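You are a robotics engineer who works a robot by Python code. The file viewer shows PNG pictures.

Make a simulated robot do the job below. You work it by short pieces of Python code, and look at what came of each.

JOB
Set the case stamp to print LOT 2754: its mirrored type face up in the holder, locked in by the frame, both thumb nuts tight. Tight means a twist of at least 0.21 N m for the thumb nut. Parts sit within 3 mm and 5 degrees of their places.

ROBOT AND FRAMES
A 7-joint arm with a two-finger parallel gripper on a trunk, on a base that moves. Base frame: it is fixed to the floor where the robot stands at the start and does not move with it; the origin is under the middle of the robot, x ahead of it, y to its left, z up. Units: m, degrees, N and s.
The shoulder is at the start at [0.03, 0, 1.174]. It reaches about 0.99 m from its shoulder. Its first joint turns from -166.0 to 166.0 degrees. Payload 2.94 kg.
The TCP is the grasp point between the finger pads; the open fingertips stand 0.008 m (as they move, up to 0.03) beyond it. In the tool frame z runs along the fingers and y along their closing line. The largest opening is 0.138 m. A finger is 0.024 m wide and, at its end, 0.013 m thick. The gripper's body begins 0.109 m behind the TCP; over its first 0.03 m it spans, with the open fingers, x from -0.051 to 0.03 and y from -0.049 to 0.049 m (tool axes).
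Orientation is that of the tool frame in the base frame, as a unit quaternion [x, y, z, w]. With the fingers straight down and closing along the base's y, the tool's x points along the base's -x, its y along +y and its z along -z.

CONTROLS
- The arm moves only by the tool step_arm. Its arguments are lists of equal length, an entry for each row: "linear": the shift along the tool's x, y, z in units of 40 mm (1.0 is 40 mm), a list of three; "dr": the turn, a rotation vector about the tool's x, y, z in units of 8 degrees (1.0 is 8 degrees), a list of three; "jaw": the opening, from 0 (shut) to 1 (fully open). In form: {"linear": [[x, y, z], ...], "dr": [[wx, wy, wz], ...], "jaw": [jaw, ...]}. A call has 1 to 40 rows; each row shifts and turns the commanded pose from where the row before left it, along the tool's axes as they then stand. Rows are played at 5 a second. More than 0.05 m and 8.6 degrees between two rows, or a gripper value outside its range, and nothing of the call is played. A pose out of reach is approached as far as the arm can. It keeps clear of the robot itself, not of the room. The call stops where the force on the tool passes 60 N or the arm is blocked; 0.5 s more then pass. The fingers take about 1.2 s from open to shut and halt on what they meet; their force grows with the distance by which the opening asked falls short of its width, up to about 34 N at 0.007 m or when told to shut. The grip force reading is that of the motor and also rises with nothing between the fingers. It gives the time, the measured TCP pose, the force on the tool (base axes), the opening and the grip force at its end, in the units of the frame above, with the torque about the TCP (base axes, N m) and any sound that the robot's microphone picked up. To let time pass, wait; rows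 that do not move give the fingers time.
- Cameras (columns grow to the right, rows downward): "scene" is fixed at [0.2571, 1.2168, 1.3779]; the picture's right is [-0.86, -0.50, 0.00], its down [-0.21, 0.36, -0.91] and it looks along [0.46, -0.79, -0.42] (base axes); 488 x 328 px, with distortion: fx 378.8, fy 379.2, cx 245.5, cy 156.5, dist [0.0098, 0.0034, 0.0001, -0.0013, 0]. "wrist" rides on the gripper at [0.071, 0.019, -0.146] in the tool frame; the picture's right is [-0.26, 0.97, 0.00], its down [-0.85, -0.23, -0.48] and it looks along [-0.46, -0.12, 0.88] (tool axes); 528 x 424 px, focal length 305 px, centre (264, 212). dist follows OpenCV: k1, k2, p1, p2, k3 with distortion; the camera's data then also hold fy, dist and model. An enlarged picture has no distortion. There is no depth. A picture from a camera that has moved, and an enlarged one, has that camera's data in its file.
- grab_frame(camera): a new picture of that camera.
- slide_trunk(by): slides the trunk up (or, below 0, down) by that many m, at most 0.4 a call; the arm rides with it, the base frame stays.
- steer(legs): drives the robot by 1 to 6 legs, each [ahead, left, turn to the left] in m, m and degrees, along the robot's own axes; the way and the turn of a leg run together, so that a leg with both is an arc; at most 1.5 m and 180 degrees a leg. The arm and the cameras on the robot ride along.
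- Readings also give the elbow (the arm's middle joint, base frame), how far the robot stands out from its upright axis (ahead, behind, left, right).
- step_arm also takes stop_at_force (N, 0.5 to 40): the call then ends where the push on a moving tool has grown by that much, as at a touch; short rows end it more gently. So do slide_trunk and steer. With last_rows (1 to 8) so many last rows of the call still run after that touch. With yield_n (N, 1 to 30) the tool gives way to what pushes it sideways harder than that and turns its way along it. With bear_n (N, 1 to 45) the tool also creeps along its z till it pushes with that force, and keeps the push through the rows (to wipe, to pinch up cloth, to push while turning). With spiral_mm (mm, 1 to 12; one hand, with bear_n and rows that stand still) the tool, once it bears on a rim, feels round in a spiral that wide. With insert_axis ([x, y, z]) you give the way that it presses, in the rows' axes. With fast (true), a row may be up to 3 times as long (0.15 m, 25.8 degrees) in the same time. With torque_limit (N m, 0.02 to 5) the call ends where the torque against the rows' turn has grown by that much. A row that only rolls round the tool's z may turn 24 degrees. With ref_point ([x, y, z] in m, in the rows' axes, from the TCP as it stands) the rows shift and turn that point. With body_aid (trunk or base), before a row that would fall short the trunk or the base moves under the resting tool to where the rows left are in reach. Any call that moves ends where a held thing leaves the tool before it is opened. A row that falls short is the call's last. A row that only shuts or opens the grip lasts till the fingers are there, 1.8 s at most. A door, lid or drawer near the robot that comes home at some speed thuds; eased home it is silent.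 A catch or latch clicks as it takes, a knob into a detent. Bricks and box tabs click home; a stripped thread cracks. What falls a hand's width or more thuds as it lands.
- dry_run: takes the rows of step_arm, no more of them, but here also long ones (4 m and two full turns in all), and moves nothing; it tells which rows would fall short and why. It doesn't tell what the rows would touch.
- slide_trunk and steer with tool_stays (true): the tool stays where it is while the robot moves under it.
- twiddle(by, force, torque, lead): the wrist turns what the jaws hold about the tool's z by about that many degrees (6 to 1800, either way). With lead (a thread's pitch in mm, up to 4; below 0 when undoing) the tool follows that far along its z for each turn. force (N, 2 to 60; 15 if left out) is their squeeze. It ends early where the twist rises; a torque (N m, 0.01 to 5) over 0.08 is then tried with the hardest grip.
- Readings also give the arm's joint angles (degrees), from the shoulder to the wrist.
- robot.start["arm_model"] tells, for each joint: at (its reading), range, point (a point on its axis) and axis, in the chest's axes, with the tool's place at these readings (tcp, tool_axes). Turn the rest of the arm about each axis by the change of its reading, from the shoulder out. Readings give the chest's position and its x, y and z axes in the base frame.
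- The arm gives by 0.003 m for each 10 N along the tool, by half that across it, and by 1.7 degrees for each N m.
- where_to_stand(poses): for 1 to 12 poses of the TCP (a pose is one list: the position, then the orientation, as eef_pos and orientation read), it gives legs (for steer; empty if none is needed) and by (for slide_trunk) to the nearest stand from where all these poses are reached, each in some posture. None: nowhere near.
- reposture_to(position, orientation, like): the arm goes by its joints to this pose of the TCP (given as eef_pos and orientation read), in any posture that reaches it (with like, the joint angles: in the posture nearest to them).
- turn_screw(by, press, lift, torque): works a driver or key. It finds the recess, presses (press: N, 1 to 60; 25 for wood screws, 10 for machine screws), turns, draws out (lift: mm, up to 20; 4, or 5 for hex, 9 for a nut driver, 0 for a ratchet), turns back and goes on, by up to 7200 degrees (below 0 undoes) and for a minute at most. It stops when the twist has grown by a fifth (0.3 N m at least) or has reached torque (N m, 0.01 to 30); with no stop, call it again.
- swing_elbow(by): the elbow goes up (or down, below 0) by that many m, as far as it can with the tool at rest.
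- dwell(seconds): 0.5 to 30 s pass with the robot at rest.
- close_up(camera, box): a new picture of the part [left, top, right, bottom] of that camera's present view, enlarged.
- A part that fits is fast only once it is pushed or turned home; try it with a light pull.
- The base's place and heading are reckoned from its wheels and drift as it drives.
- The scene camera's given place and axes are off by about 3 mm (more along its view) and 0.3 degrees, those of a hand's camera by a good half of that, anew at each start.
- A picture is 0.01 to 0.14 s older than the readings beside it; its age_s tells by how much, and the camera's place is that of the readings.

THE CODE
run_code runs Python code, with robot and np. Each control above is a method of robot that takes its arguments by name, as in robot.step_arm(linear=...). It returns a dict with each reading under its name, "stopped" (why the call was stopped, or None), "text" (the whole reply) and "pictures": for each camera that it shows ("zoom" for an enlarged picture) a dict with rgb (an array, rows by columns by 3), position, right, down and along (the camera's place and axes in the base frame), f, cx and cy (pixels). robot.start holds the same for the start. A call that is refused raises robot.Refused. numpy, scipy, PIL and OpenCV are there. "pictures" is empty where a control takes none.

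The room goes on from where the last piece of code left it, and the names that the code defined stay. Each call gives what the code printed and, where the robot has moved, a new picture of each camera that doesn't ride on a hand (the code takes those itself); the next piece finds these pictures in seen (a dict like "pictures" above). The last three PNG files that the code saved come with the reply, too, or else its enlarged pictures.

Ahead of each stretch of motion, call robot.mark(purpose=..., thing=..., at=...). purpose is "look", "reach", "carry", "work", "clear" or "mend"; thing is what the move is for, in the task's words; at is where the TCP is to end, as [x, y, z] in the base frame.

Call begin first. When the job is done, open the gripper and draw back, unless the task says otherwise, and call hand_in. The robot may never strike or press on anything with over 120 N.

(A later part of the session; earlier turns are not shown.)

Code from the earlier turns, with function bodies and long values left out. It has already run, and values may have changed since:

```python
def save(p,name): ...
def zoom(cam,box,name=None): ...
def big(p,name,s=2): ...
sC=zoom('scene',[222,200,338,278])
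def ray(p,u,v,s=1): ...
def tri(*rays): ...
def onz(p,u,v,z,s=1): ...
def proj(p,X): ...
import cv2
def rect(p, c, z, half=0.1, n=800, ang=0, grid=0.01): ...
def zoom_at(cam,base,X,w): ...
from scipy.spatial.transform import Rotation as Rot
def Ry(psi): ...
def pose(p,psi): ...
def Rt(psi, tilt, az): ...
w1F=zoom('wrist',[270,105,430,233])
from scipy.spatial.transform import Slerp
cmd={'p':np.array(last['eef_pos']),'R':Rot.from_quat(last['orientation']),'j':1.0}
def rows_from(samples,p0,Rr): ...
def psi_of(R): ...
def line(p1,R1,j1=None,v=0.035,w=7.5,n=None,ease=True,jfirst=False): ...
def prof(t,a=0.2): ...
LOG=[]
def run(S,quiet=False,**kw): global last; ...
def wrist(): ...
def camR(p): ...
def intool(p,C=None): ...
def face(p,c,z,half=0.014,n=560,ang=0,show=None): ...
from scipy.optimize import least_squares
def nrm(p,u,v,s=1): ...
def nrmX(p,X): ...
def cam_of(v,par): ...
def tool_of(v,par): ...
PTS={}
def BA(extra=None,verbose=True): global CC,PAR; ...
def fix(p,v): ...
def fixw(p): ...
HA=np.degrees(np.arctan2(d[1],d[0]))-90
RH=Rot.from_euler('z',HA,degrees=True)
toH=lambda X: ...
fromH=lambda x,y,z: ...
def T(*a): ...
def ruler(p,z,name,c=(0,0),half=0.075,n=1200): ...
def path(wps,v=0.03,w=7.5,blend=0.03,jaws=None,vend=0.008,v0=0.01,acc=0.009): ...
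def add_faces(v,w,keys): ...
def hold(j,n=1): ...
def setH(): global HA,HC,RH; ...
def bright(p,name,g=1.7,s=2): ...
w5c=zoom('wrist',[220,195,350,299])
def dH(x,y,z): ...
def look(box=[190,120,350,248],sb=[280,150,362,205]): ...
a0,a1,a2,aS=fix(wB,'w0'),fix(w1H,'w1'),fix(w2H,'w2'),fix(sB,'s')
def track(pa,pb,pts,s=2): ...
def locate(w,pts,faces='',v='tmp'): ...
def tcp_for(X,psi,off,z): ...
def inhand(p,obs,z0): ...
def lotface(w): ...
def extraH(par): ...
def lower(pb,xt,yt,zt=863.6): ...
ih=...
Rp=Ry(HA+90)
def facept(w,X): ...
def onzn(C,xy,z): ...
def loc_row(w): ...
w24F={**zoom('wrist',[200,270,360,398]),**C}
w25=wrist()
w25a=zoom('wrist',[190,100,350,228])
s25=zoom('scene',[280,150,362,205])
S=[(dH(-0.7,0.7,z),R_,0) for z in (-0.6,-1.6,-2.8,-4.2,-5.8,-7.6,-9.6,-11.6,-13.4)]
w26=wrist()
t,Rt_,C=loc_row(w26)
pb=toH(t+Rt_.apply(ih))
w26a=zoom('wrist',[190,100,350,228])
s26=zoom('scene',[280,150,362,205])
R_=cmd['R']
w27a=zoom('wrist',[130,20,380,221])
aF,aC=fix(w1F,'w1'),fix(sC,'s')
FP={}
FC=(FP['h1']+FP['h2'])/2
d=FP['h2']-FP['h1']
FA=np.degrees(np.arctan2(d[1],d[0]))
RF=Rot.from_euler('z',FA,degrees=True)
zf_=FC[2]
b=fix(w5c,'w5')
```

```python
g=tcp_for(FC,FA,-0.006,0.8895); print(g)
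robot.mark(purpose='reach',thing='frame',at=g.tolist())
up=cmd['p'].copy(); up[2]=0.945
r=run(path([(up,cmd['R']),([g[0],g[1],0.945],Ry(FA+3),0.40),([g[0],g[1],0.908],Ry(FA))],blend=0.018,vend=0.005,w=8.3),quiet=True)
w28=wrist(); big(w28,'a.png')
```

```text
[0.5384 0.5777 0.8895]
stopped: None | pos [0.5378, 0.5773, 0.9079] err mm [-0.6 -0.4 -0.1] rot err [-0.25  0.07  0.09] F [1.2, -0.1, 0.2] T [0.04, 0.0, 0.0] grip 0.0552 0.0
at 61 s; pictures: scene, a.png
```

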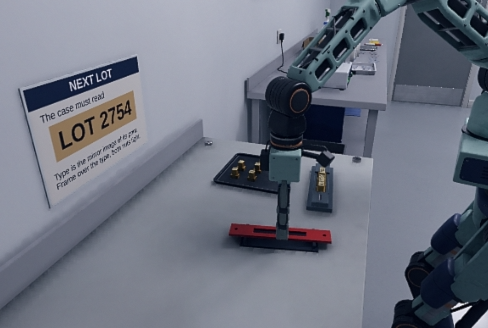

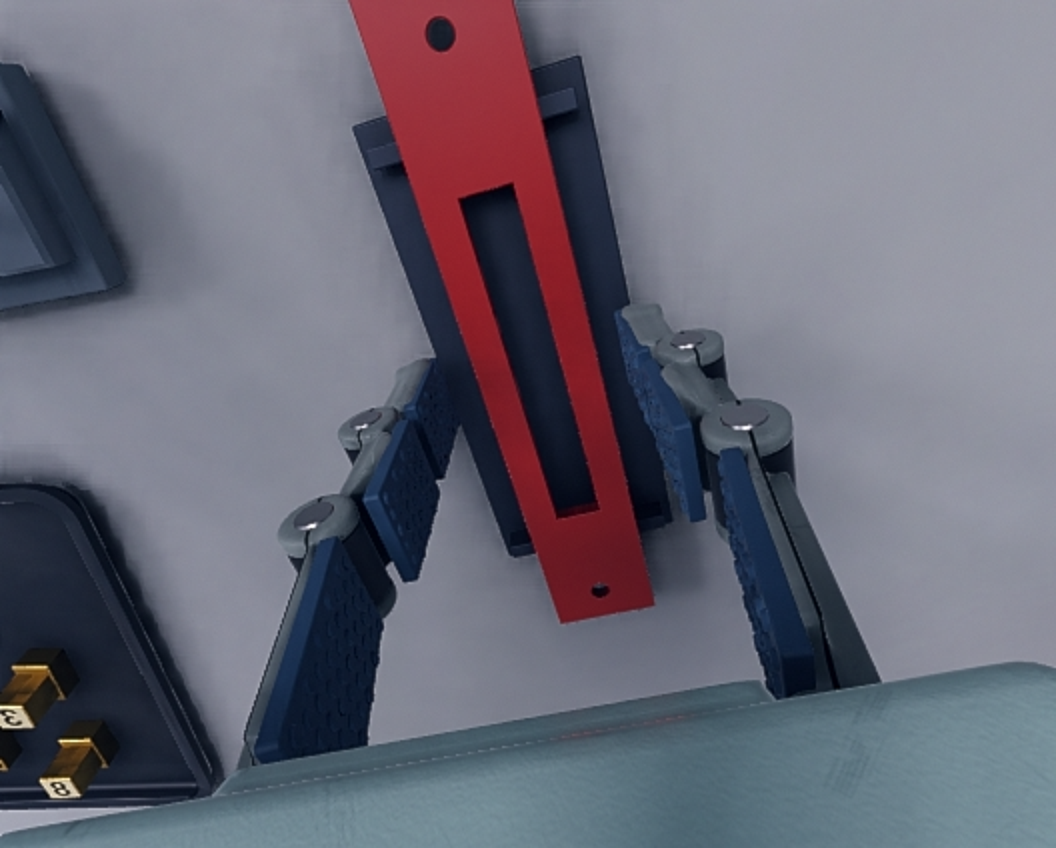

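```python
t,Rt_,C=locate(w28,[(FP[k],nrm(w28,*u,2),0.002) for k,u in dict(h1=(440,34),h2=(600,590),w1=(459,199),w2=(513,183),w3=(556,519),w4=(599,511),c3=(562,624),c4=(655,605)).items()],'8')
print((Rt_.inv().apply(FC-t)*1000).round(1),np.degrees((Rt_*Ry(FA).inv()).as_rotvec()),((g-t)*1000).round(1))
assert np.linalg.norm((g-t)[:2])<0.003
Rn=(Rt_*Ry(FA).inv()).inv()*cmd['R']
r=run(path([(cmd['p']+(g-t),Rn)],v=0.008,vend=0.004,v0=0.005),quiet=True,stop_at_force=3)
if r['stopped'] is None: r=run(hold(0.0),quiet=True)
w29=wrist(); big(w29,'a.png'); s29=zoom('scene',[222,200,338,278]); big(s29,'b.png')
```

```text
locate res [-0.1  0.7  0.3  1.  -0.7 -0.2 -0.1  0.8  0.8  0.5  0.3 -0.8 -0.4 -0.1 -0.3  0.2 -0.2 -0.3  2.3 -1.   0.2 -0.  -0.8 -0.8]
[-5.8 -0.3 38.3] [-0.2089  0.0572  0.06  ] [ -0.1  -0.4 -18.4]
stopped: None | pos [0.5389, 0.5769, 0.8908] err mm [ 0.6 -0.3  1.2] rot err [0.26 0.03 0.26] F [-0.1, 0.0, 0.2] T [-0.02, -0.01, -0.03] grip 0.0552 0.1
stopped: None | pos [0.5389, 0.5772, 0.8907] err mm [ 0.6 -0.   1.1] rot err [0.26 0.03 0.26] F [0.6, -0.1, 0.3] T [-0.01, 0.04, 0.06] grip 0.0402 33.3
at 64 s; pictures: scene, a.png, b.png
```

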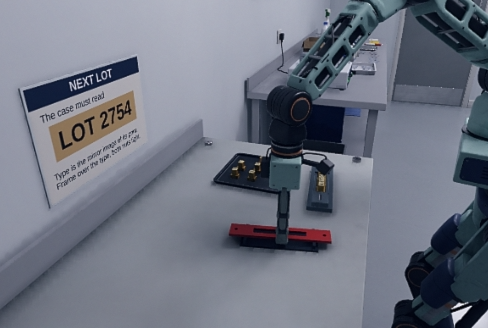

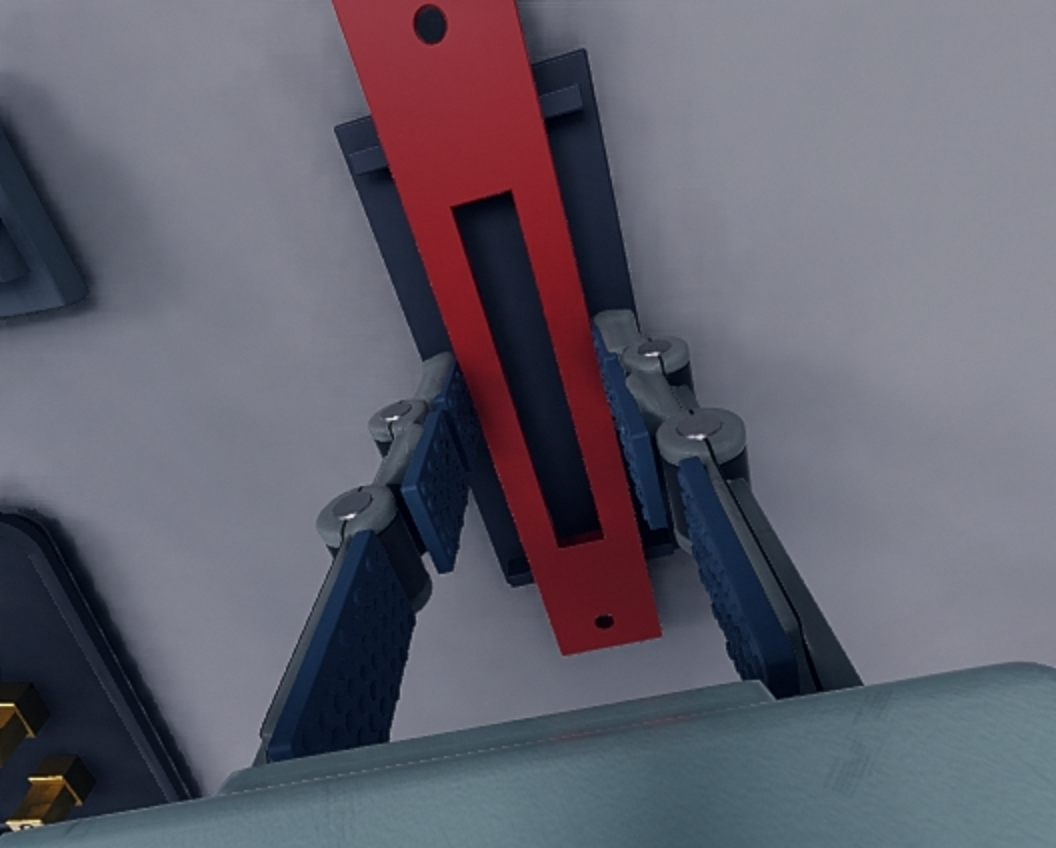

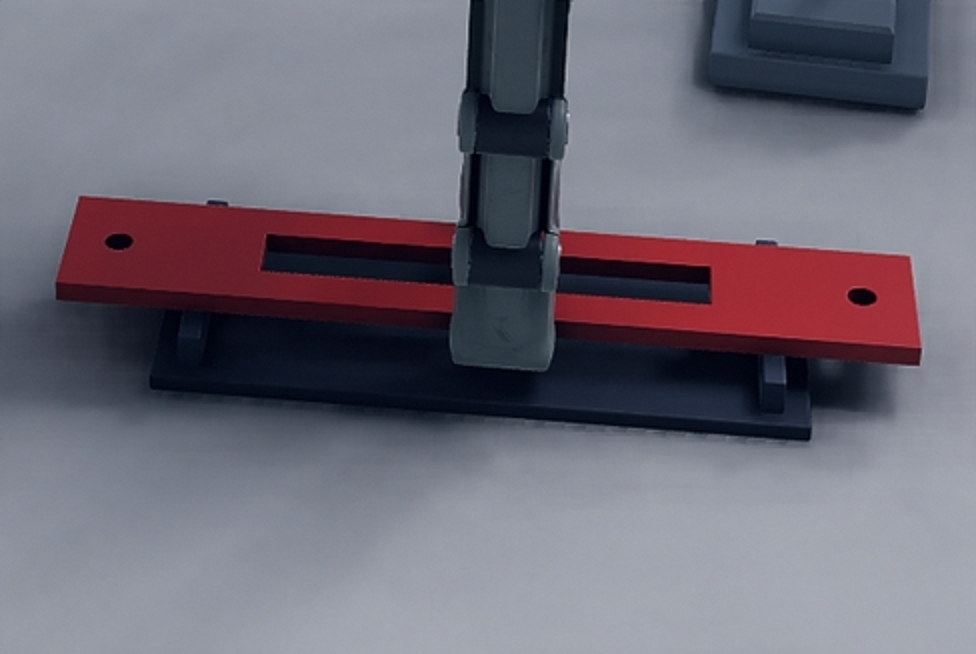

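```python
FM=dict(h1=(98,0,0),h2=(-98,0,0),w1=(58.8,-8.1,0),w2=(58.8,8.1,0),w3=(-58.8,-8.1,0),w4=(-58.8,8.1,0),c3=(-111.9,-19.9,0.3),c4=(-111.9,19.9,0.3))
def frame_in_hand(obs):
    def res(x):
        r=[]
        for k,(p,u,v) in obs.items():
            X=(x[:3]+Rot.from_rotvec(np.radians(x[3:])).apply(FM[k]))/1000; q=intool(p,CC); r+=list((nrmX(q,X)-nrm(p,u,v,2))/0.001)
        return np.r_[r,x[3]/0.4,(x[2]-21)/1.0]
    s=least_squares(res,[-6,0,21,0,0,0]); print('frame in hand',s.x.round(2),s.fun.round(1)); return s.x[:3]/1000,Rot.from_rotvec(np.radians(s.x[3:]))
fi,Rfi=frame_in_hand({k:(w29,*u) for k,u in dict(h1=(430,24),h2=(604,621),w1=(451,207),w2=(512,189),w3=(558,548),w4=(604,539),c3=(563,656),c4=(662,636)).items()})
Rp=Ry(HA+90); tg=fromH(0,0,904)-Rp.apply(fi)
robot.mark(purpose='carry',thing='frame',at=(fromH(0,0,880)-Rp.apply(fi)).tolist())
up=cmd['p'].copy(); up[2]=0.952
S=path([(up,cmd['R']),([tg[0],tg[1],0.955],Ry(HA+88)),(tg,Rp)],blend=0.022,vend=0.005,w=7.5); print(len(S))
r=run(S,quiet=True)
w30=wrist(); big(w30,'a.png'); s30=zoom('scene',[275,150,365,211]); big(s30,'b.png')
```

```text
frame in hand [-5.05 -0.09 20.79  0.28  0.32  0.19] [ 0.3 -0.5  0.5  1.1  0.4 -0.  -1.3  1.1  1.3 -0.3  0.4 -1.4 -2.1 -0.8  0.6  0.6  0.7 -0.2]
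17
stopped: None | pos [0.5415, 0.313, 0.9269] err mm [-1.2 -0.   2.1] rot err [-0.32 -0.05  0.06] F [-0.9, 0.4, -1.8] T [-0.01, 0.03, -0.04] grip 0.0402 33.1
at 67 s; pictures: scene, a.png, b.png
```

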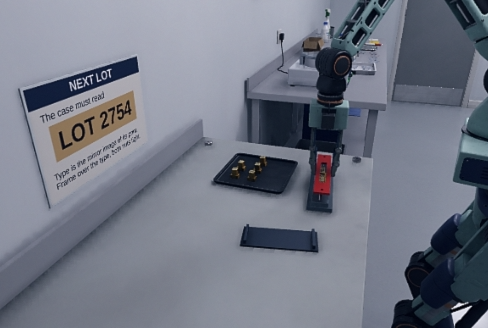

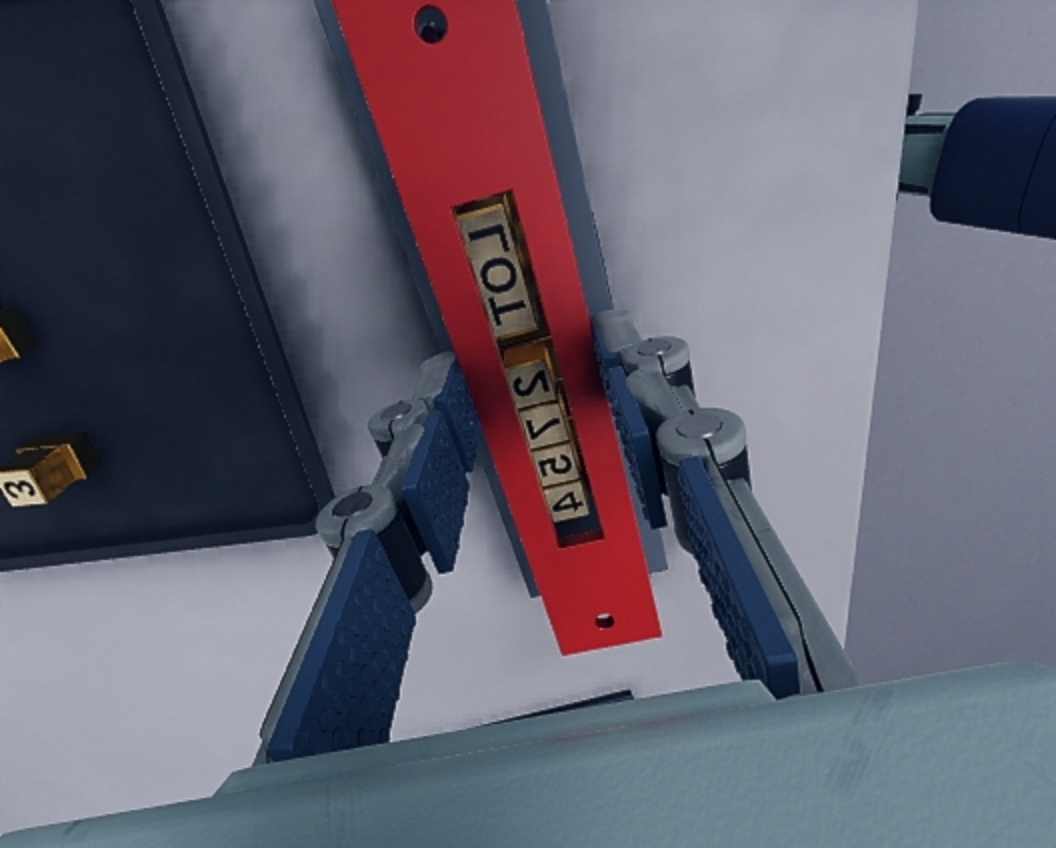

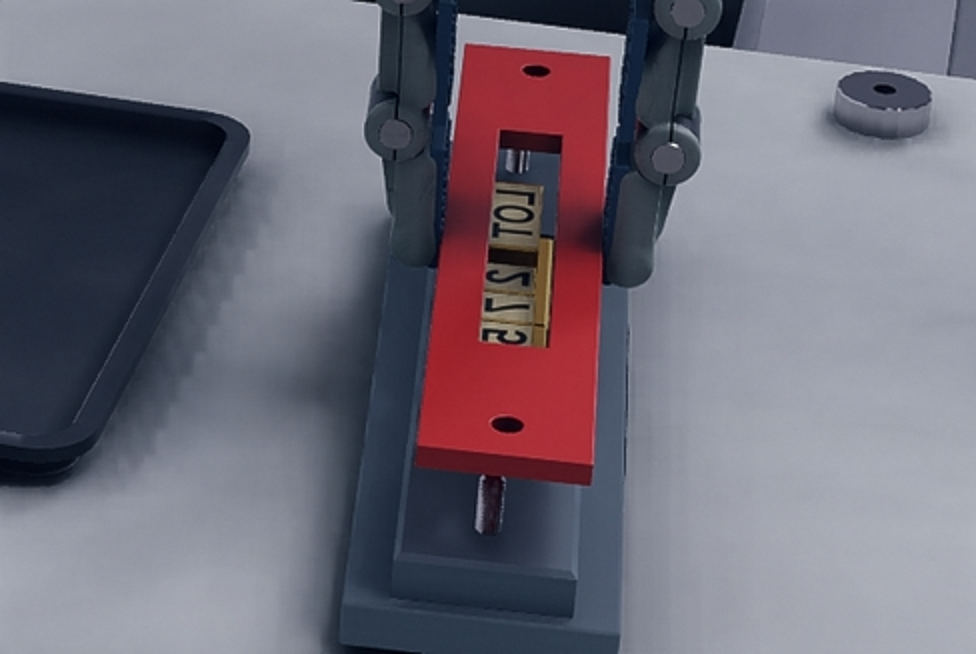

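```python
BX1=[165,0,315,120]; BX2=[215,200,375,328]
w30a=zoom('wrist',BX1); bright(w30a,'a.png',1.6); w30b=zoom('wrist',BX2); bright(w30b,'b.png',1.6)
```

```text
at 67 s; pictures: a.png, b.png
```

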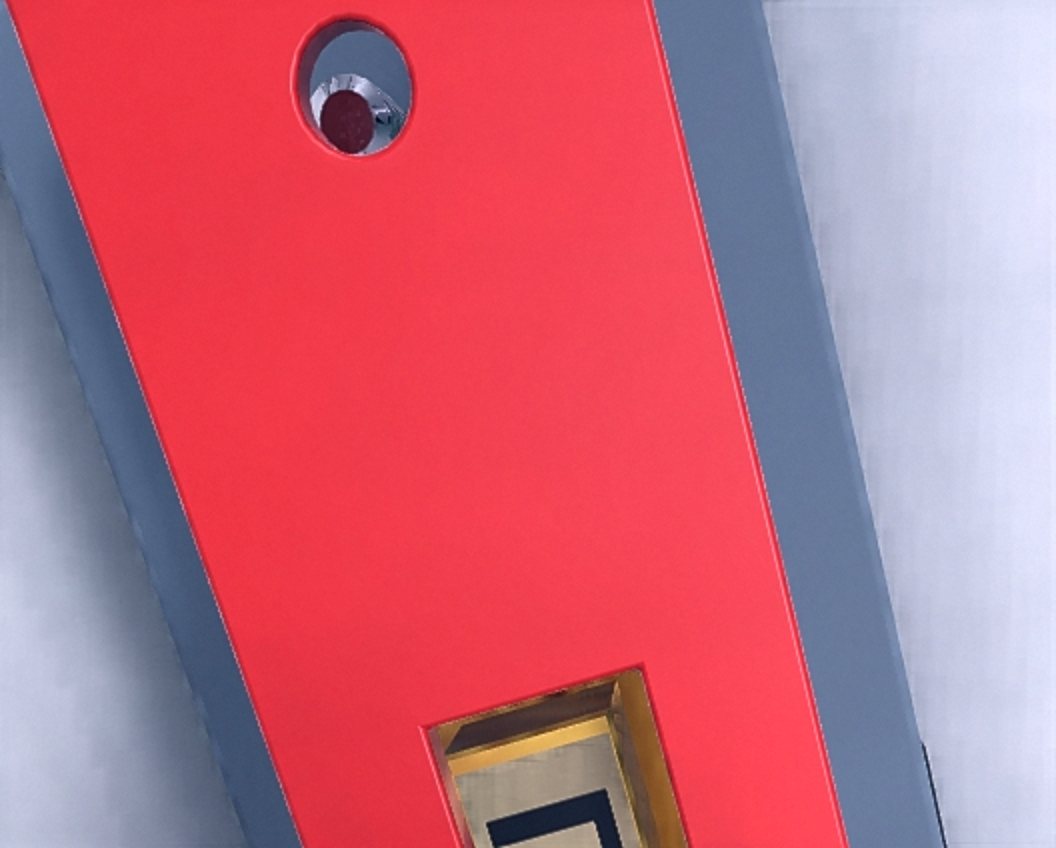

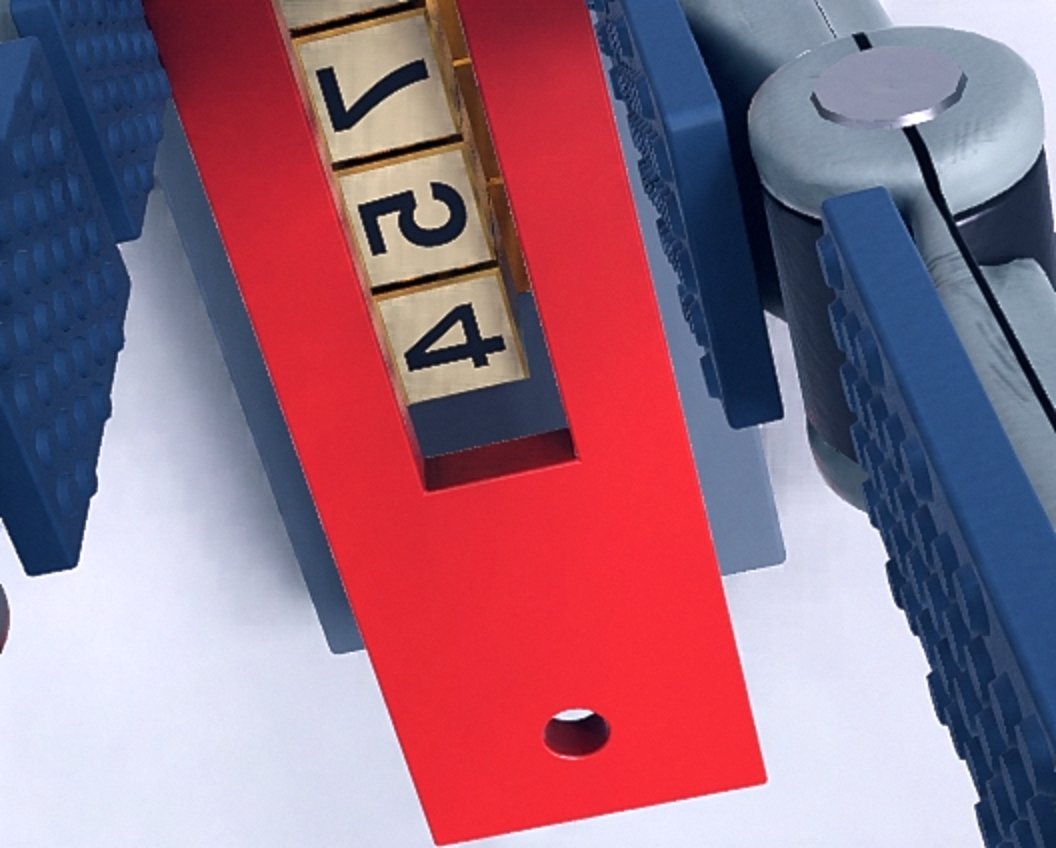

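```python
fi,Rfi=frame_in_hand(dict(h1=(w30a,354,87),w1=(w30a,425,728),w2=(w30a,641,666),w3=(w30b,426,492),w4=(w30b,578,460),h2=(w30b,577,734),c3=(w30b,438,845),c4=(w30b,767,781)))
t,Rt_,C=locate(w30,[(PTS['SR'],nrm(w30a,347,122,2),0.0007),(PTS['h7'],facept(w30,PTS['h7']),0.001),(PTS['h5'],facept(w30,PTS['h5']),0.001),(PTS['L1'],nrm(w30a,607,716,2),0.0015),(PTS['L2'],nrm(w30a,446,761,2),0.0015)])
def fpts(t,Rt_): return [toH(t+Rt_.apply(fi+Rfi.apply(np.array(FM[k])/1000))) for k in ('h1','h2')]
print(fpts(t,Rt_),np.degrees((Rt_*Rfi*Rp.inv()).as_rotvec()))
sf=fix(s30,'s')
print(T(({**w30a,**C},354,87),(sf,536,71)),T(({**w30b,**C},577,734),(sf,507,425)))
print('scene studs',[toH(tri(ray(aS,u,v,2),(PTS[k],RH.apply([1,0,0])))[0]) for k,u,v in (('SR',512,18),('SL',481,410))])
save(w30,'a.png')
```

```text
frame in hand [-5.24  0.09 20.75  0.18  0.24  0.13] [-0.2 -0.9  1.4  0.6 -1.   1.1  0.3 -1.  -0.6 -0.9  0.1 -0.  -0.8  0.3  0.9  0.8  0.5 -0.2]
face [  0.9  17.7 891.8] 18.6 [14.  11.5 14.  12.6]
face [  0.6  33.7 891.8] 17.8 [14.  12.8 14.  12.9]
locate res [-0.1  0.3  1.5 -0.3 -0.1  0.3 -0.2 -1.3 -1.1  0.2 -0.5 -1.2  0.1 -0.4  0.2  0.8]
[array([ -2.9, -98. , 905.2]), array([ -2.5,  97.9, 903.2])] [-0.5241 -0.2102 -0.1213]
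(array([ -2.8, -97.9, 905.3]), [0.12, 0.12]) (array([ -2.3,  97.9, 903.3]), [0.21, 0.21])
scene studs [array([  0.1, -98. , 889.2]), array([  0.1,  98.1, 889.2])]
at 67 s; pictures: a.png
```

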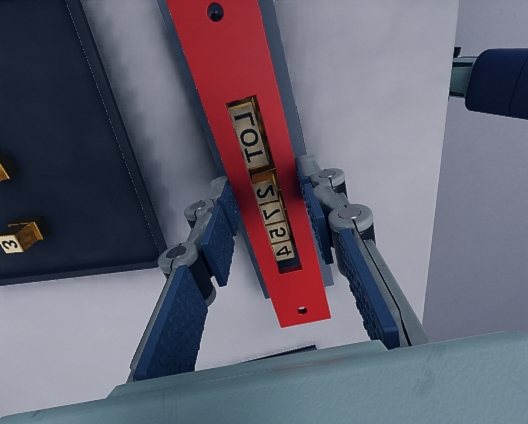

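```python
Rn=(Rt_*Rfi*Rp.inv()).inv()*cmd['R']; Rm=Slerp([0,1],Rot.concatenate([cmd['R'],Rn]))(0.5)
r=run([(dH(1.5,-0.1,-1.8),Rm,0),(dH(2.6,-0.2,-3.4),Rn,0),(dH(2.6,-0.2,-4.5),Rn,0)],quiet=True,stop_at_force=3)
w31=wrist(); w31a=zoom('wrist',BX1); bright(w31a,'a.png',1.6); w31b=zoom('wrist',BX2); bright(w31b,'b.png',1.6); s31=zoom('scene',[275,150,365,211]); big(s31,'c.png')
```

```text
stopped: None | pos [0.546, 0.3142, 0.9229] err mm [0.8 0.6 2.6] rot err [ 0.28 -0.08 -0.38] F [0.4, 0.5, -1.3] T [-0.01, 0.0, 0.01] grip 0.0402 33.8
at 69 s; pictures: scene, a.png, b.png, c.png
```

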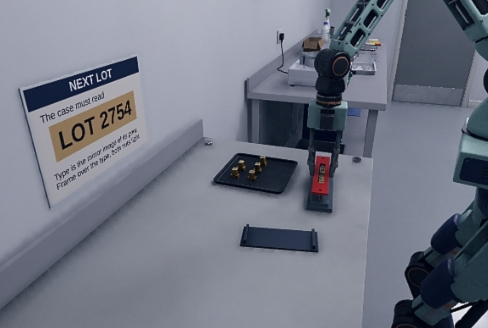

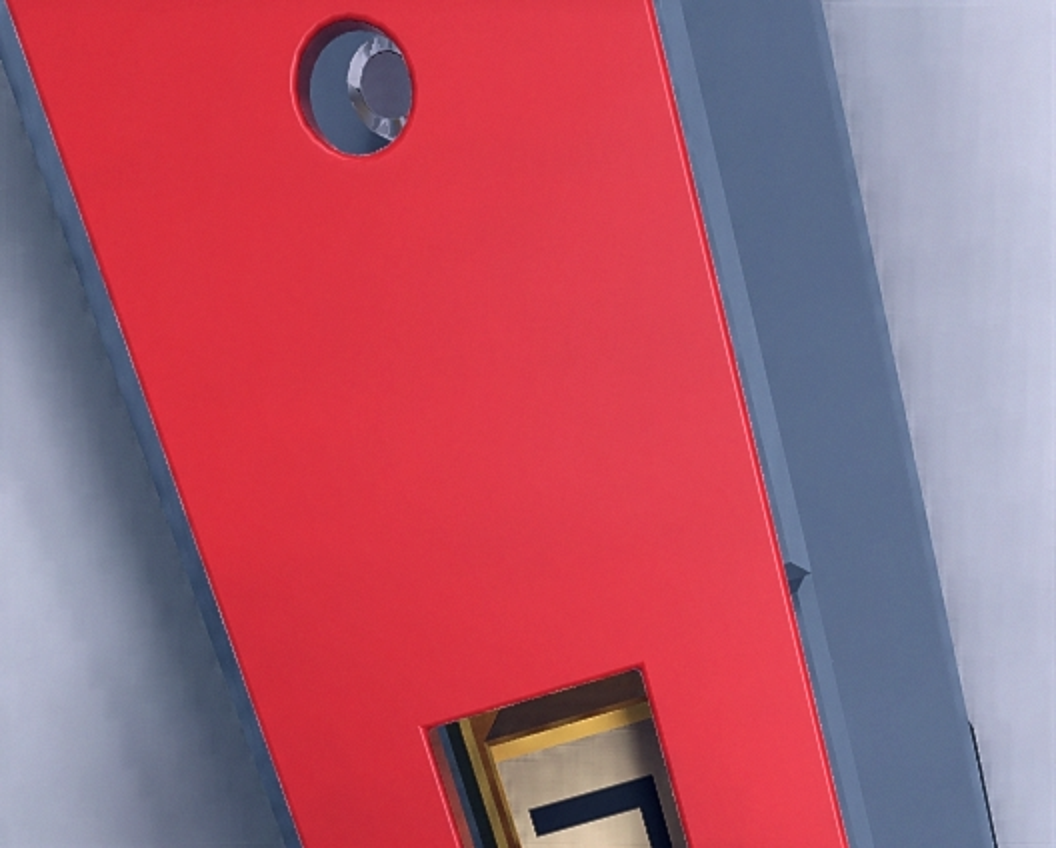

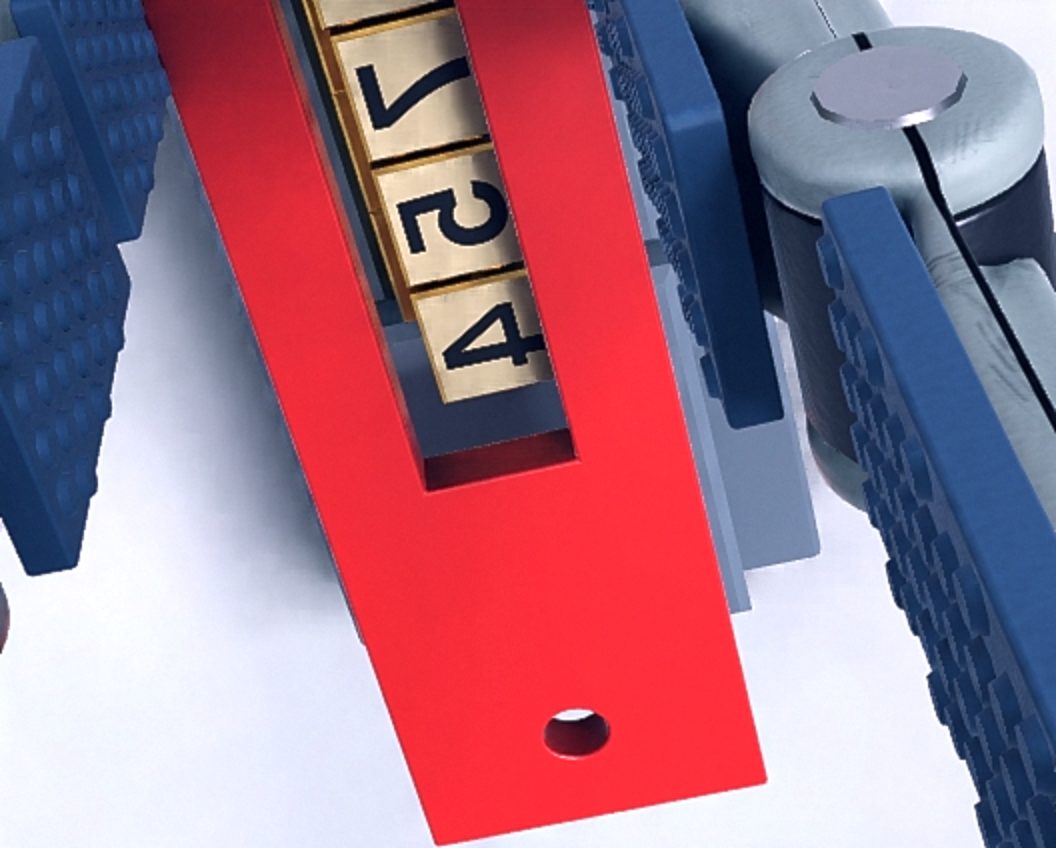

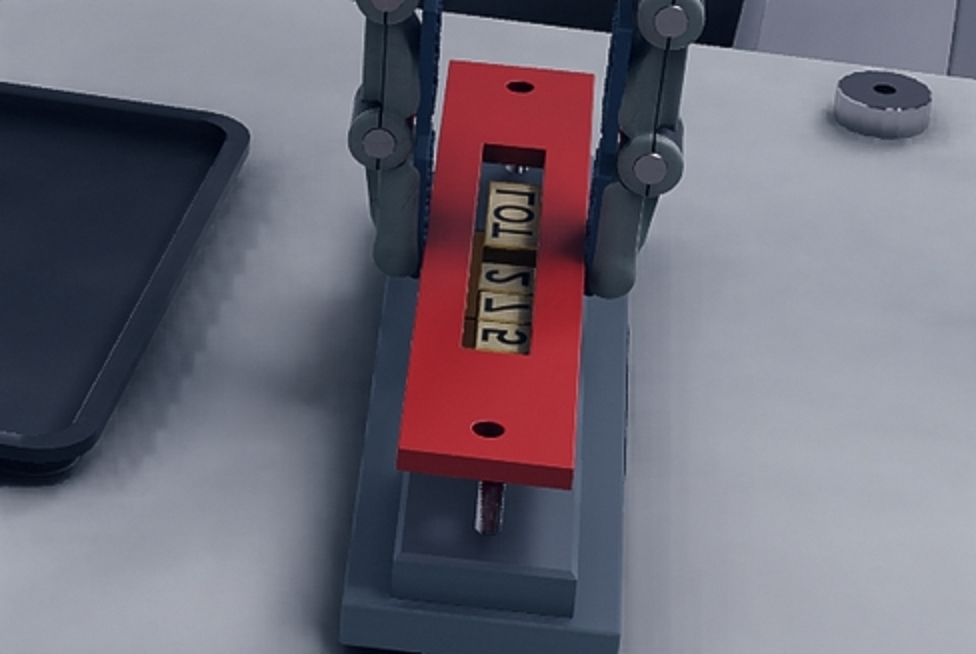

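```python
C30=C; q={**w30b,**C30}
K=[onz(q,u,v,0.8916,2) for u,v in [(292,39),(333,173),(372,295),(407,405)]]; print([toH(k) for k in K])
t,Rt_,C=locate(w31,[(PTS['SR'],nrm(w31a,388,85,2),0.001),(PTS['L2'],nrm(w31a,489,748,2),0.0015)]+[(k,nrm(w31b,*u,2),0.0015) for k,u in zip(K,[(331,36),(372,170),(411,294),(446,405)])])
print(fpts(t,Rt_),np.degrees((Rt_*Rfi*Rp.inv()).as_rotvec()))
sf=fix(s31,'s')
print(T(({**w31a,**C},354,87),(sf,520,87)),T(({**w31b,**C},577,734),(sf,488,429)))
for p,R_,r in LOG[-14:]: print(toH(p),(RH.inv().apply(np.array(r['eef_pos'])-p)*1000).round(1),r['joint angles'])
```

```text
[array([  6.6,   9.3, 891.6]), array([  6.7,  25.4, 891.6]), array([  6.7,  41.2, 891.6]), array([  6.6,  56.3, 891.6])]
locate res [ 0.3  0.1 -1.3 -0.2  0.3  0.1  0.2  0.4  0.  -0.2 -0.2 -0.6  1.  -0.2 -0.4 -0.2 -0.4 -0.1]
[array([  1.1, -97.5, 900.1]), array([  2. ,  98.4, 901.9])] [ 0.6283 -0.2373 -0.2475]
(array([  1.1, -97.4, 900.3]), [0.05, 0.05]) (array([  2.1,  98.4, 902. ]), [0.1, 0.1])
[ -0.2  37.9 909.7] [ 0.4 -0.7  0.7] [-33.3, 31.1, -2.9, 117.9, 2.8, 31.0, 100.7]
[125.4 -75.8 917. ] [-0.6 -1.6  2.1] [-3.7, 44.2, 17.1, 92.4, -16.6, 46.0, 11.6]
[125.5 -74.6 898.9] [-0.1 -0.6  1.2] [-4.4, 46.0, 16.5, 92.5, -17.0, 44.1, 12.1]
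[125.5 -74.6 898.9] [-0.1 -0.7  1.3] [-4.3, 45.9, 16.6, 92.5, -17.1, 44.1, 11.7]
[  0.   56.1 943.6] [0.  1.6 0.9] [0.6, 33.8, 41.3, 116.7, -33.2, 41.5, -46.2]
[  1.3  54.  923.5] [-0.7  0.7  1. ] [-0.7, 36.1, 39.0, 116.8, -35.4, 39.2, -45.0]
[  0.6  54.7 910.1] [ 1.2 -0.   1.5] [-2.0, 37.6, 37.6, 116.7, -36.8, 38.0, -43.9]
[ -0.1  53.2 909.7] [-0.1  0.9  1.5] [-1.8, 37.4, 37.5, 117.2, -36.9, 37.4, -43.9]
[ -0.1  53.2 909.7] [-1.  -0.8  0.5] [-2.3, 37.2, 37.1, 117.3, -37.3, 37.3, -43.3]
[ 76.1 248.4 908. ] [-0.7 -0.2 -0.1] [-37.8, 50.4, 18.8, 82.4, -18.9, 50.6, 39.5]
[ 75.9 248.  889.6] [ 0.5 -0.5  1.2] [-37.7, 51.6, 18.4, 83.3, -19.3, 47.7, 39.5]
[ 75.9 248.  889.6] [ 0.6 -0.2  1.1] [-37.7, 51.7, 18.4, 83.2, -19.3, 47.7, 39.5]
[ -0.1  -5.1 924.8] [-1.2  0.3  2.1] [6.7, 33.9, 38.2, 119.5, -34.5, 38.0, -52.7]
[  2.5  -5.3 920.3] [0.9 0.3 2.6] [7.4, 34.8, 38.3, 119.2, -34.4, 37.1, -53.5]
at 69 s; pictures: none, as the robot has not moved
```

```python
e=(Rt_*Rfi*Rp.inv()).as_rotvec(); Rn=Rot.from_rotvec(-0.55*e)*cmd['R']
r=run([(dH(-0.6,-0.2,-0.9),Rn,0),(dH(-1.0,-0.3,-1.8),Rn,0)],quiet=True,stop_at_force=3)
def meas_frame(prev,ptsA,ptsB):
    w=wrist(); a=zoom('wrist',BX1); b=zoom('wrist',BX2); s=zoom('scene',[275,150,365,211])
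    bright(a,'a.png',1.6); bright(b,'b.png',1.6); big(s,'c.png')
    return w,a,b,s
w32,w32a,w32b,s32=meas_frame(None,None,None)
def scene_holes(s):
    im=s['rgb'].astype(int); red=((im[...,0]-im[...,1])>75).astype(np.uint8)
    cs,h=cv2.findContours(cv2.resize(red,None,fx=1,fy=1),cv2.RETR_CCOMP,cv2.CHAIN_APPROX_NONE); out=[]
    for c,hh in zip(cs,h[0]):
        if hh[3]>=0 and 30<cv2.contourArea(c)<260:
            M=cv2.moments(c); out.append(((M['m10']/M['m00']+.5)*2-.5,(M['m01']/M['m00']+.5)*2-.5))
    return sorted(out,key=lambda x:x[1])
for s in (s30,s31,s32):
    hs=scene_holes(s); sf=fix(s,'s'); o=[]
    for (u,v),y in zip(hs,(-98,98)):
        o_,d=ray(sf,u,v,2); ey=RH.apply([0,1,0]); o.append(toH(o_+d*((fromH(0,y,0)-o_)@ey)/(d@ey)))
    print(np.round(hs,1).tolist(),o)
```

```text
stopped: None | pos [0.5444, 0.312, 0.9198] err mm [ 0.  -1.   1.3] rot err [ 0.03 -0.06  0.22] F [-0.2, 0.1, 0.0] T [0.0, 0.01, 0.0] grip 0.0402 33.4
[[535.6, 70.4], [507.2, 424.1]] [array([ -2.6, -98. , 905.5]), array([ -2.1,  98. , 903.6])]
[[520.2, 86.7], [488.1, 429.1]] [array([  1.2, -98. , 900.2]), array([  2.1,  98. , 901.7])]
[[518.3, 91.5], [493.3, 443.2]] [array([  1.5, -98. , 898.7]), array([  0.7,  98. , 898.1])]
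at 69 s; pictures: scene, a.png, b.png, c.png
```

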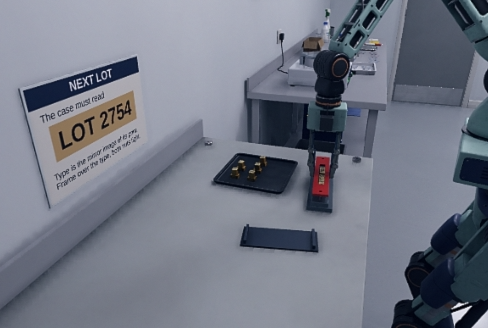

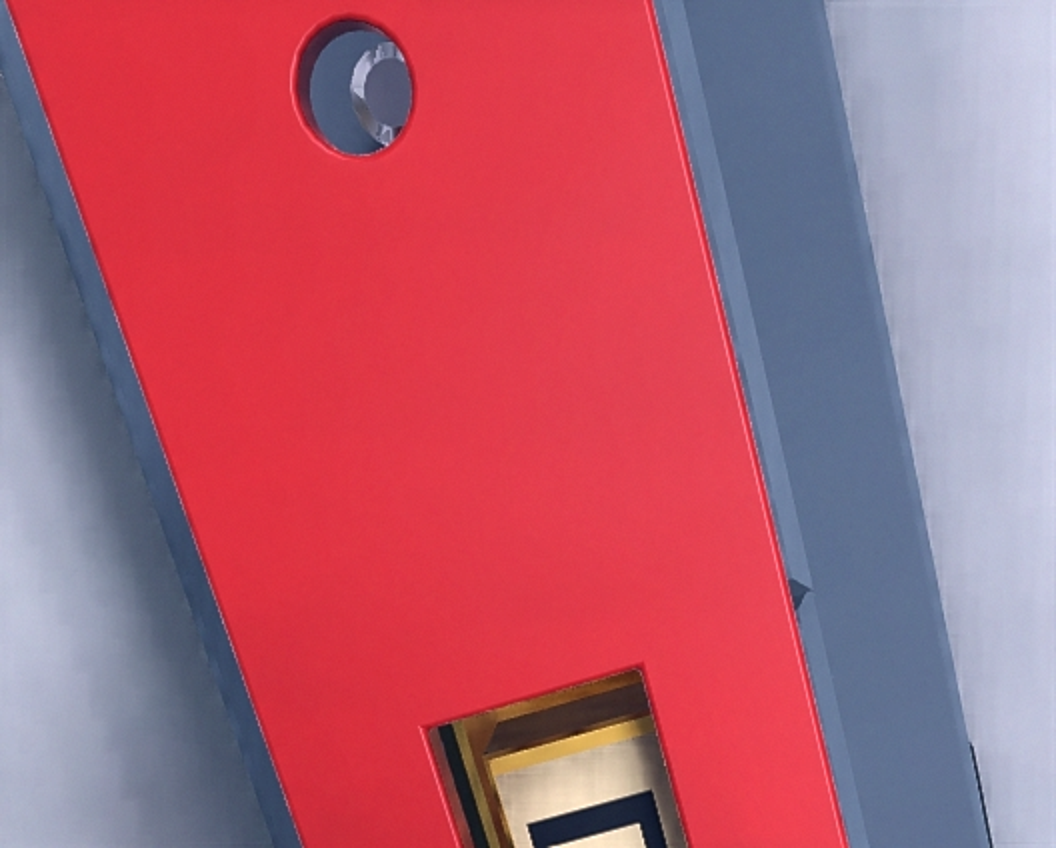

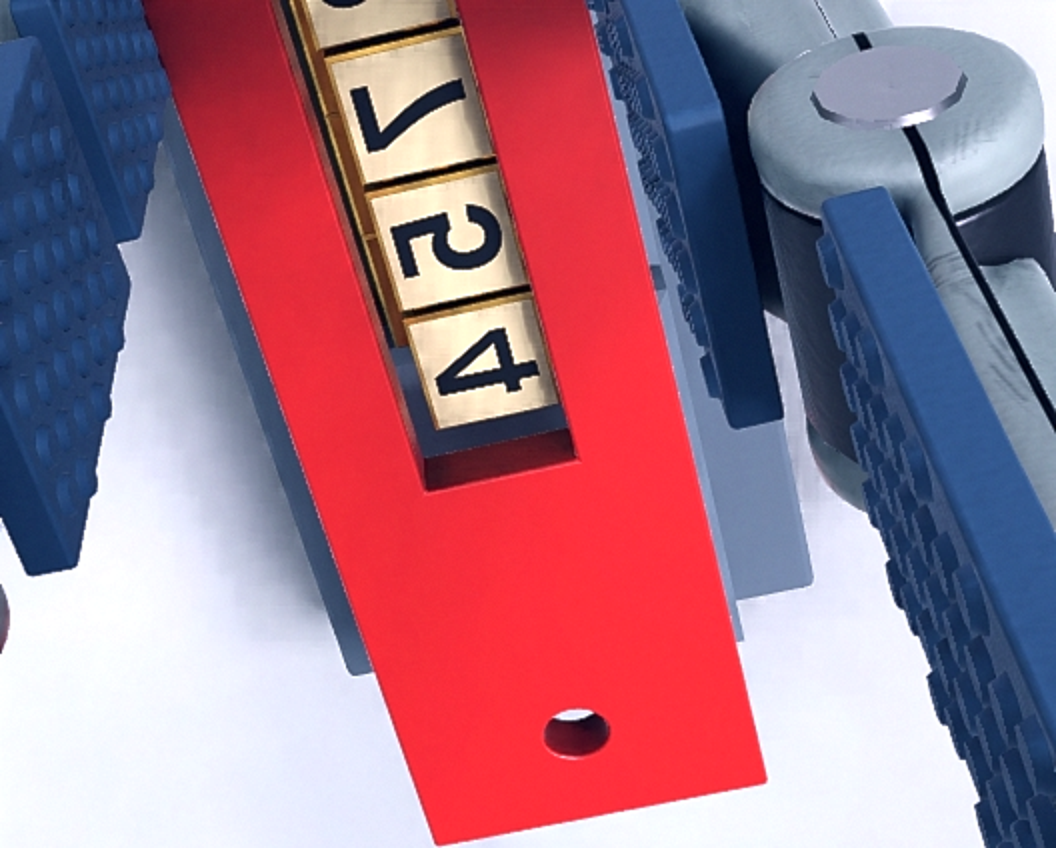

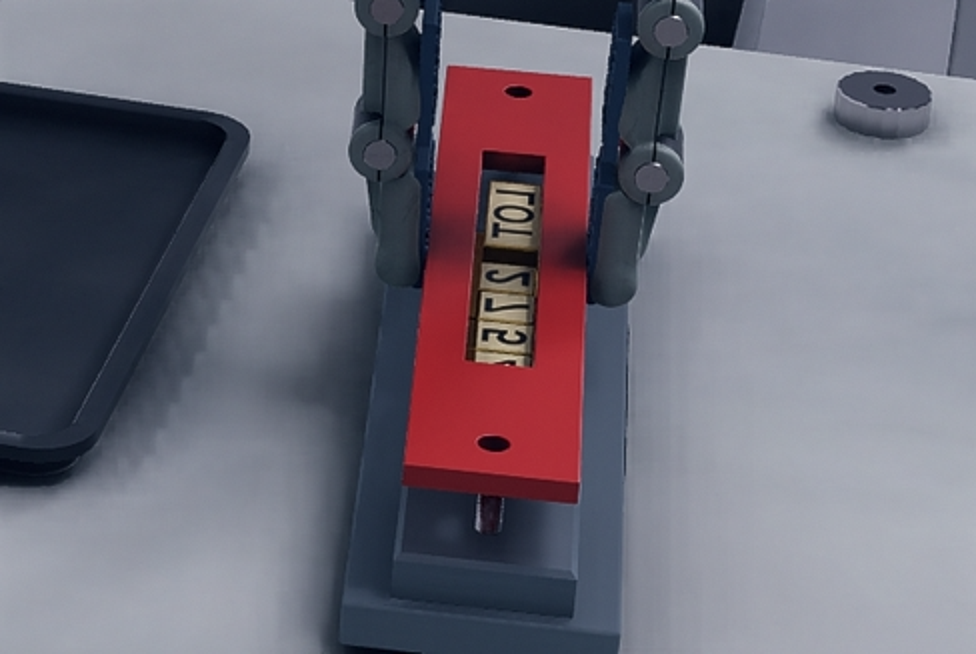

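```python
def loc_frame(w,a,b,pa,pb_):
    t,Rt_,C=locate(w,[(PTS['L2'],nrm(a,*pa,2),0.0015)]+[(k,nrm(b,*u,2),0.0015) for k,u in zip(K,pb_)]); print(fpts(t,Rt_)); return t,Rt_,C
pa=(486,761); pbb=[(325,56),(366,193),(404,319),(438,431)]
t,Rt_,C=loc_frame(w32,w32a,w32b,pa,pbb); f=np.mean(fpts(t,Rt_),0)
dx=-0.95; dy=-0.7*f[1]; print(dx,dy); R_=cmd['R']
r=run([(dH(dx,dy,-0.1),R_,0),(dH(dx,dy,-0.8),R_,0),(dH(dx,dy,-1.8),R_,0),(dH(dx,dy,-2.9),R_,0)],quiet=True,stop_at_force=3)
w33,w33a,w33b,s33=meas_frame(None,None,None)
def sh(s):
    hs=scene_holes(s); sf=fix(s,'s'); o=[]
    for (u,v),y in zip(hs,(-98,98)):
        o_,d=ray(sf,u,v,2); ey=RH.apply([0,1,0]); o.append(toH(o_+d*((fromH(0,y,0)-o_)@ey)/(d@ey)))
    print(o)
sh(s33)
pa=track(w32a,w33a,[pa])[0]; pbb=track(w32b,w33b,pbb); print(pa,pbb); t,Rt_,C=loc_frame(w33,w33a,w33b,pa,pbb)
```

```text
locate res [-0.6 -0.4  0.7  0.6  0.2  0.5  0.2 -0.1  0.1 -0.2 -0.8  0.2  0.7  0.2  0.3  0.4]
[array([  1.6, -98. , 898. ]), array([  0.5,  98. , 897.8])]
-0.95 -0.0
stopped: None | pos [0.5437, 0.312, 0.9166] err mm [ 0.2 -0.8  1. ] rot err [ 0.03 -0.06  0.22] F [0.0, 0.2, -0.9] T [-0.01, 0.01, 0.02] grip 0.0402 33.7
[array([  0.8, -98. , 895.7]), array([ -0.1,  98. , 895.2])]
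[475.0045 776.7648] [[320.1695  77.7783]
 [360.9115 215.9204]
 [400.0067 342.6276]
 [433.7411 455.8338]]
locate res [-0.7 -0.2  0.3  0.5  0.2  0.4 -0.  -0.2  0.2 -0.5  0.2 -0.1  0.1 -0.1 -0.1  0.3]
[array([  0.8, -98.5, 894.8]), array([ -0.2,  97.5, 894.6])]
at 71 s; pictures: scene, a.png, b.png, c.png
```

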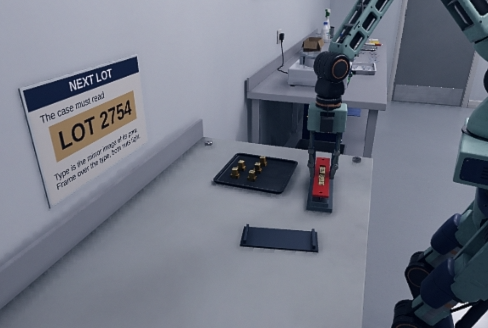

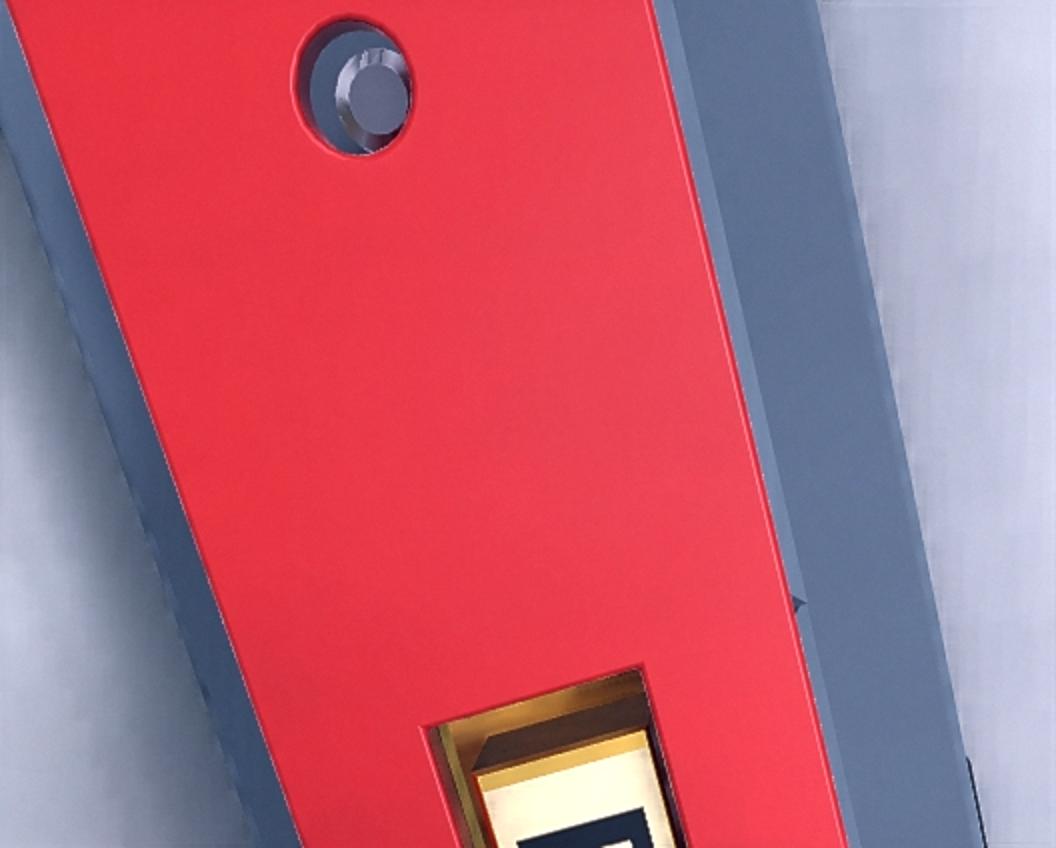

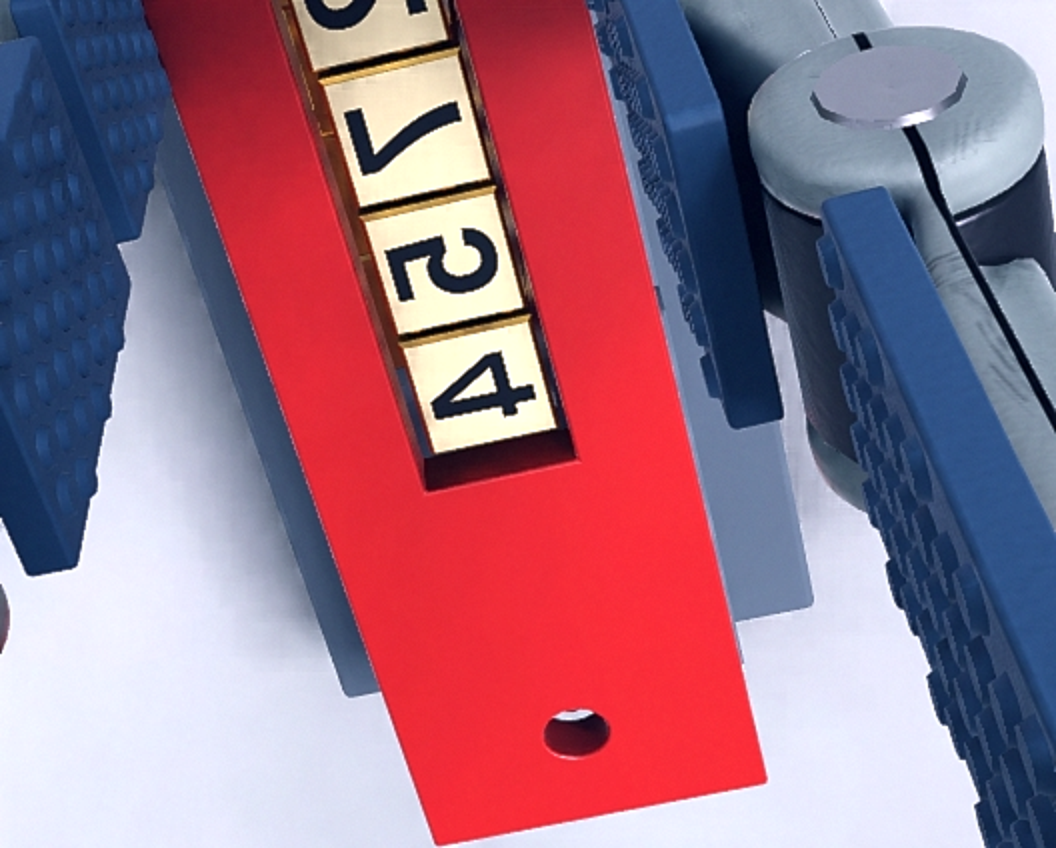

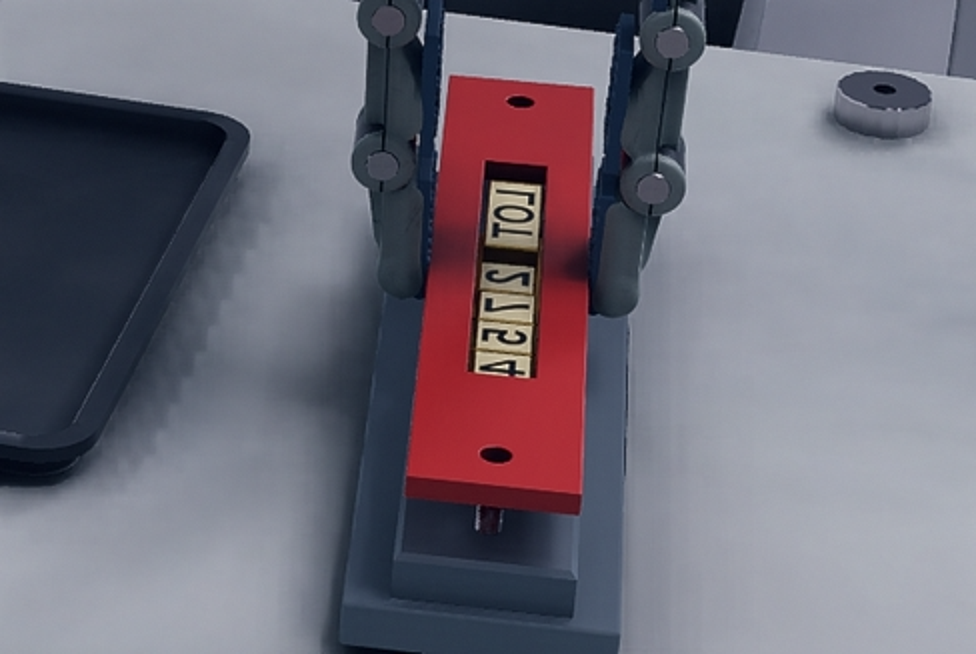

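```python
R_=cmd['R']
r=run([(dH(-0.3,0.2,z),R_,0) for z in (-1,-2.2,-3.8,-6,-8.5,-11,-13,-14.5,-15.5,-16.2)],stop_at_force=5)
w34,w34a,w34b,s34=meas_frame(None,None,None)
```

```text
stopped: None | pos [0.5444, 0.3138, 0.9019] err mm [1.3 1.  2.5] rot err [0.09 0.03 0.06] F [-0.8, -1.7, 3.0] T [0.3, 0.17, 0.04] grip 0.0402 33.5
t: 72.8
eef_pos: [0.5444, 0.3138, 0.9019]
orientation: [0.809, -0.588, -0.004, 0.0]
ft_force: [-0.8, -1.7, 3.0]
ft_torque: [0.3, 0.17, 0.04]
grip_width: 0.0402
gripper_force: 33.5
joint angles: [5.0, 37.3, 35.7, 118.9, -36.9, 35.4, -51.8]
elbow: [0.4063, 0.1361, 1.4447]
joints allow a turn about the tool's z of: [310.0, -140.0]
trunk travel left (down, up): [-0.394, 0.059]
robot x, y, heading: [0.1371, 0.1374, -0.1]
stands out: [0.465, 0.283, 0.292, 0.283]
chest position: [0.1345, 0.1367, 1.1735]
chest axes: [[1.0, -0.002, 0.0001], [0.002, 1.0, 0.0002], [-0.0001, -0.0002, 1.0]]
at 73 s; pictures: scene, a.png, b.png, c.png
```

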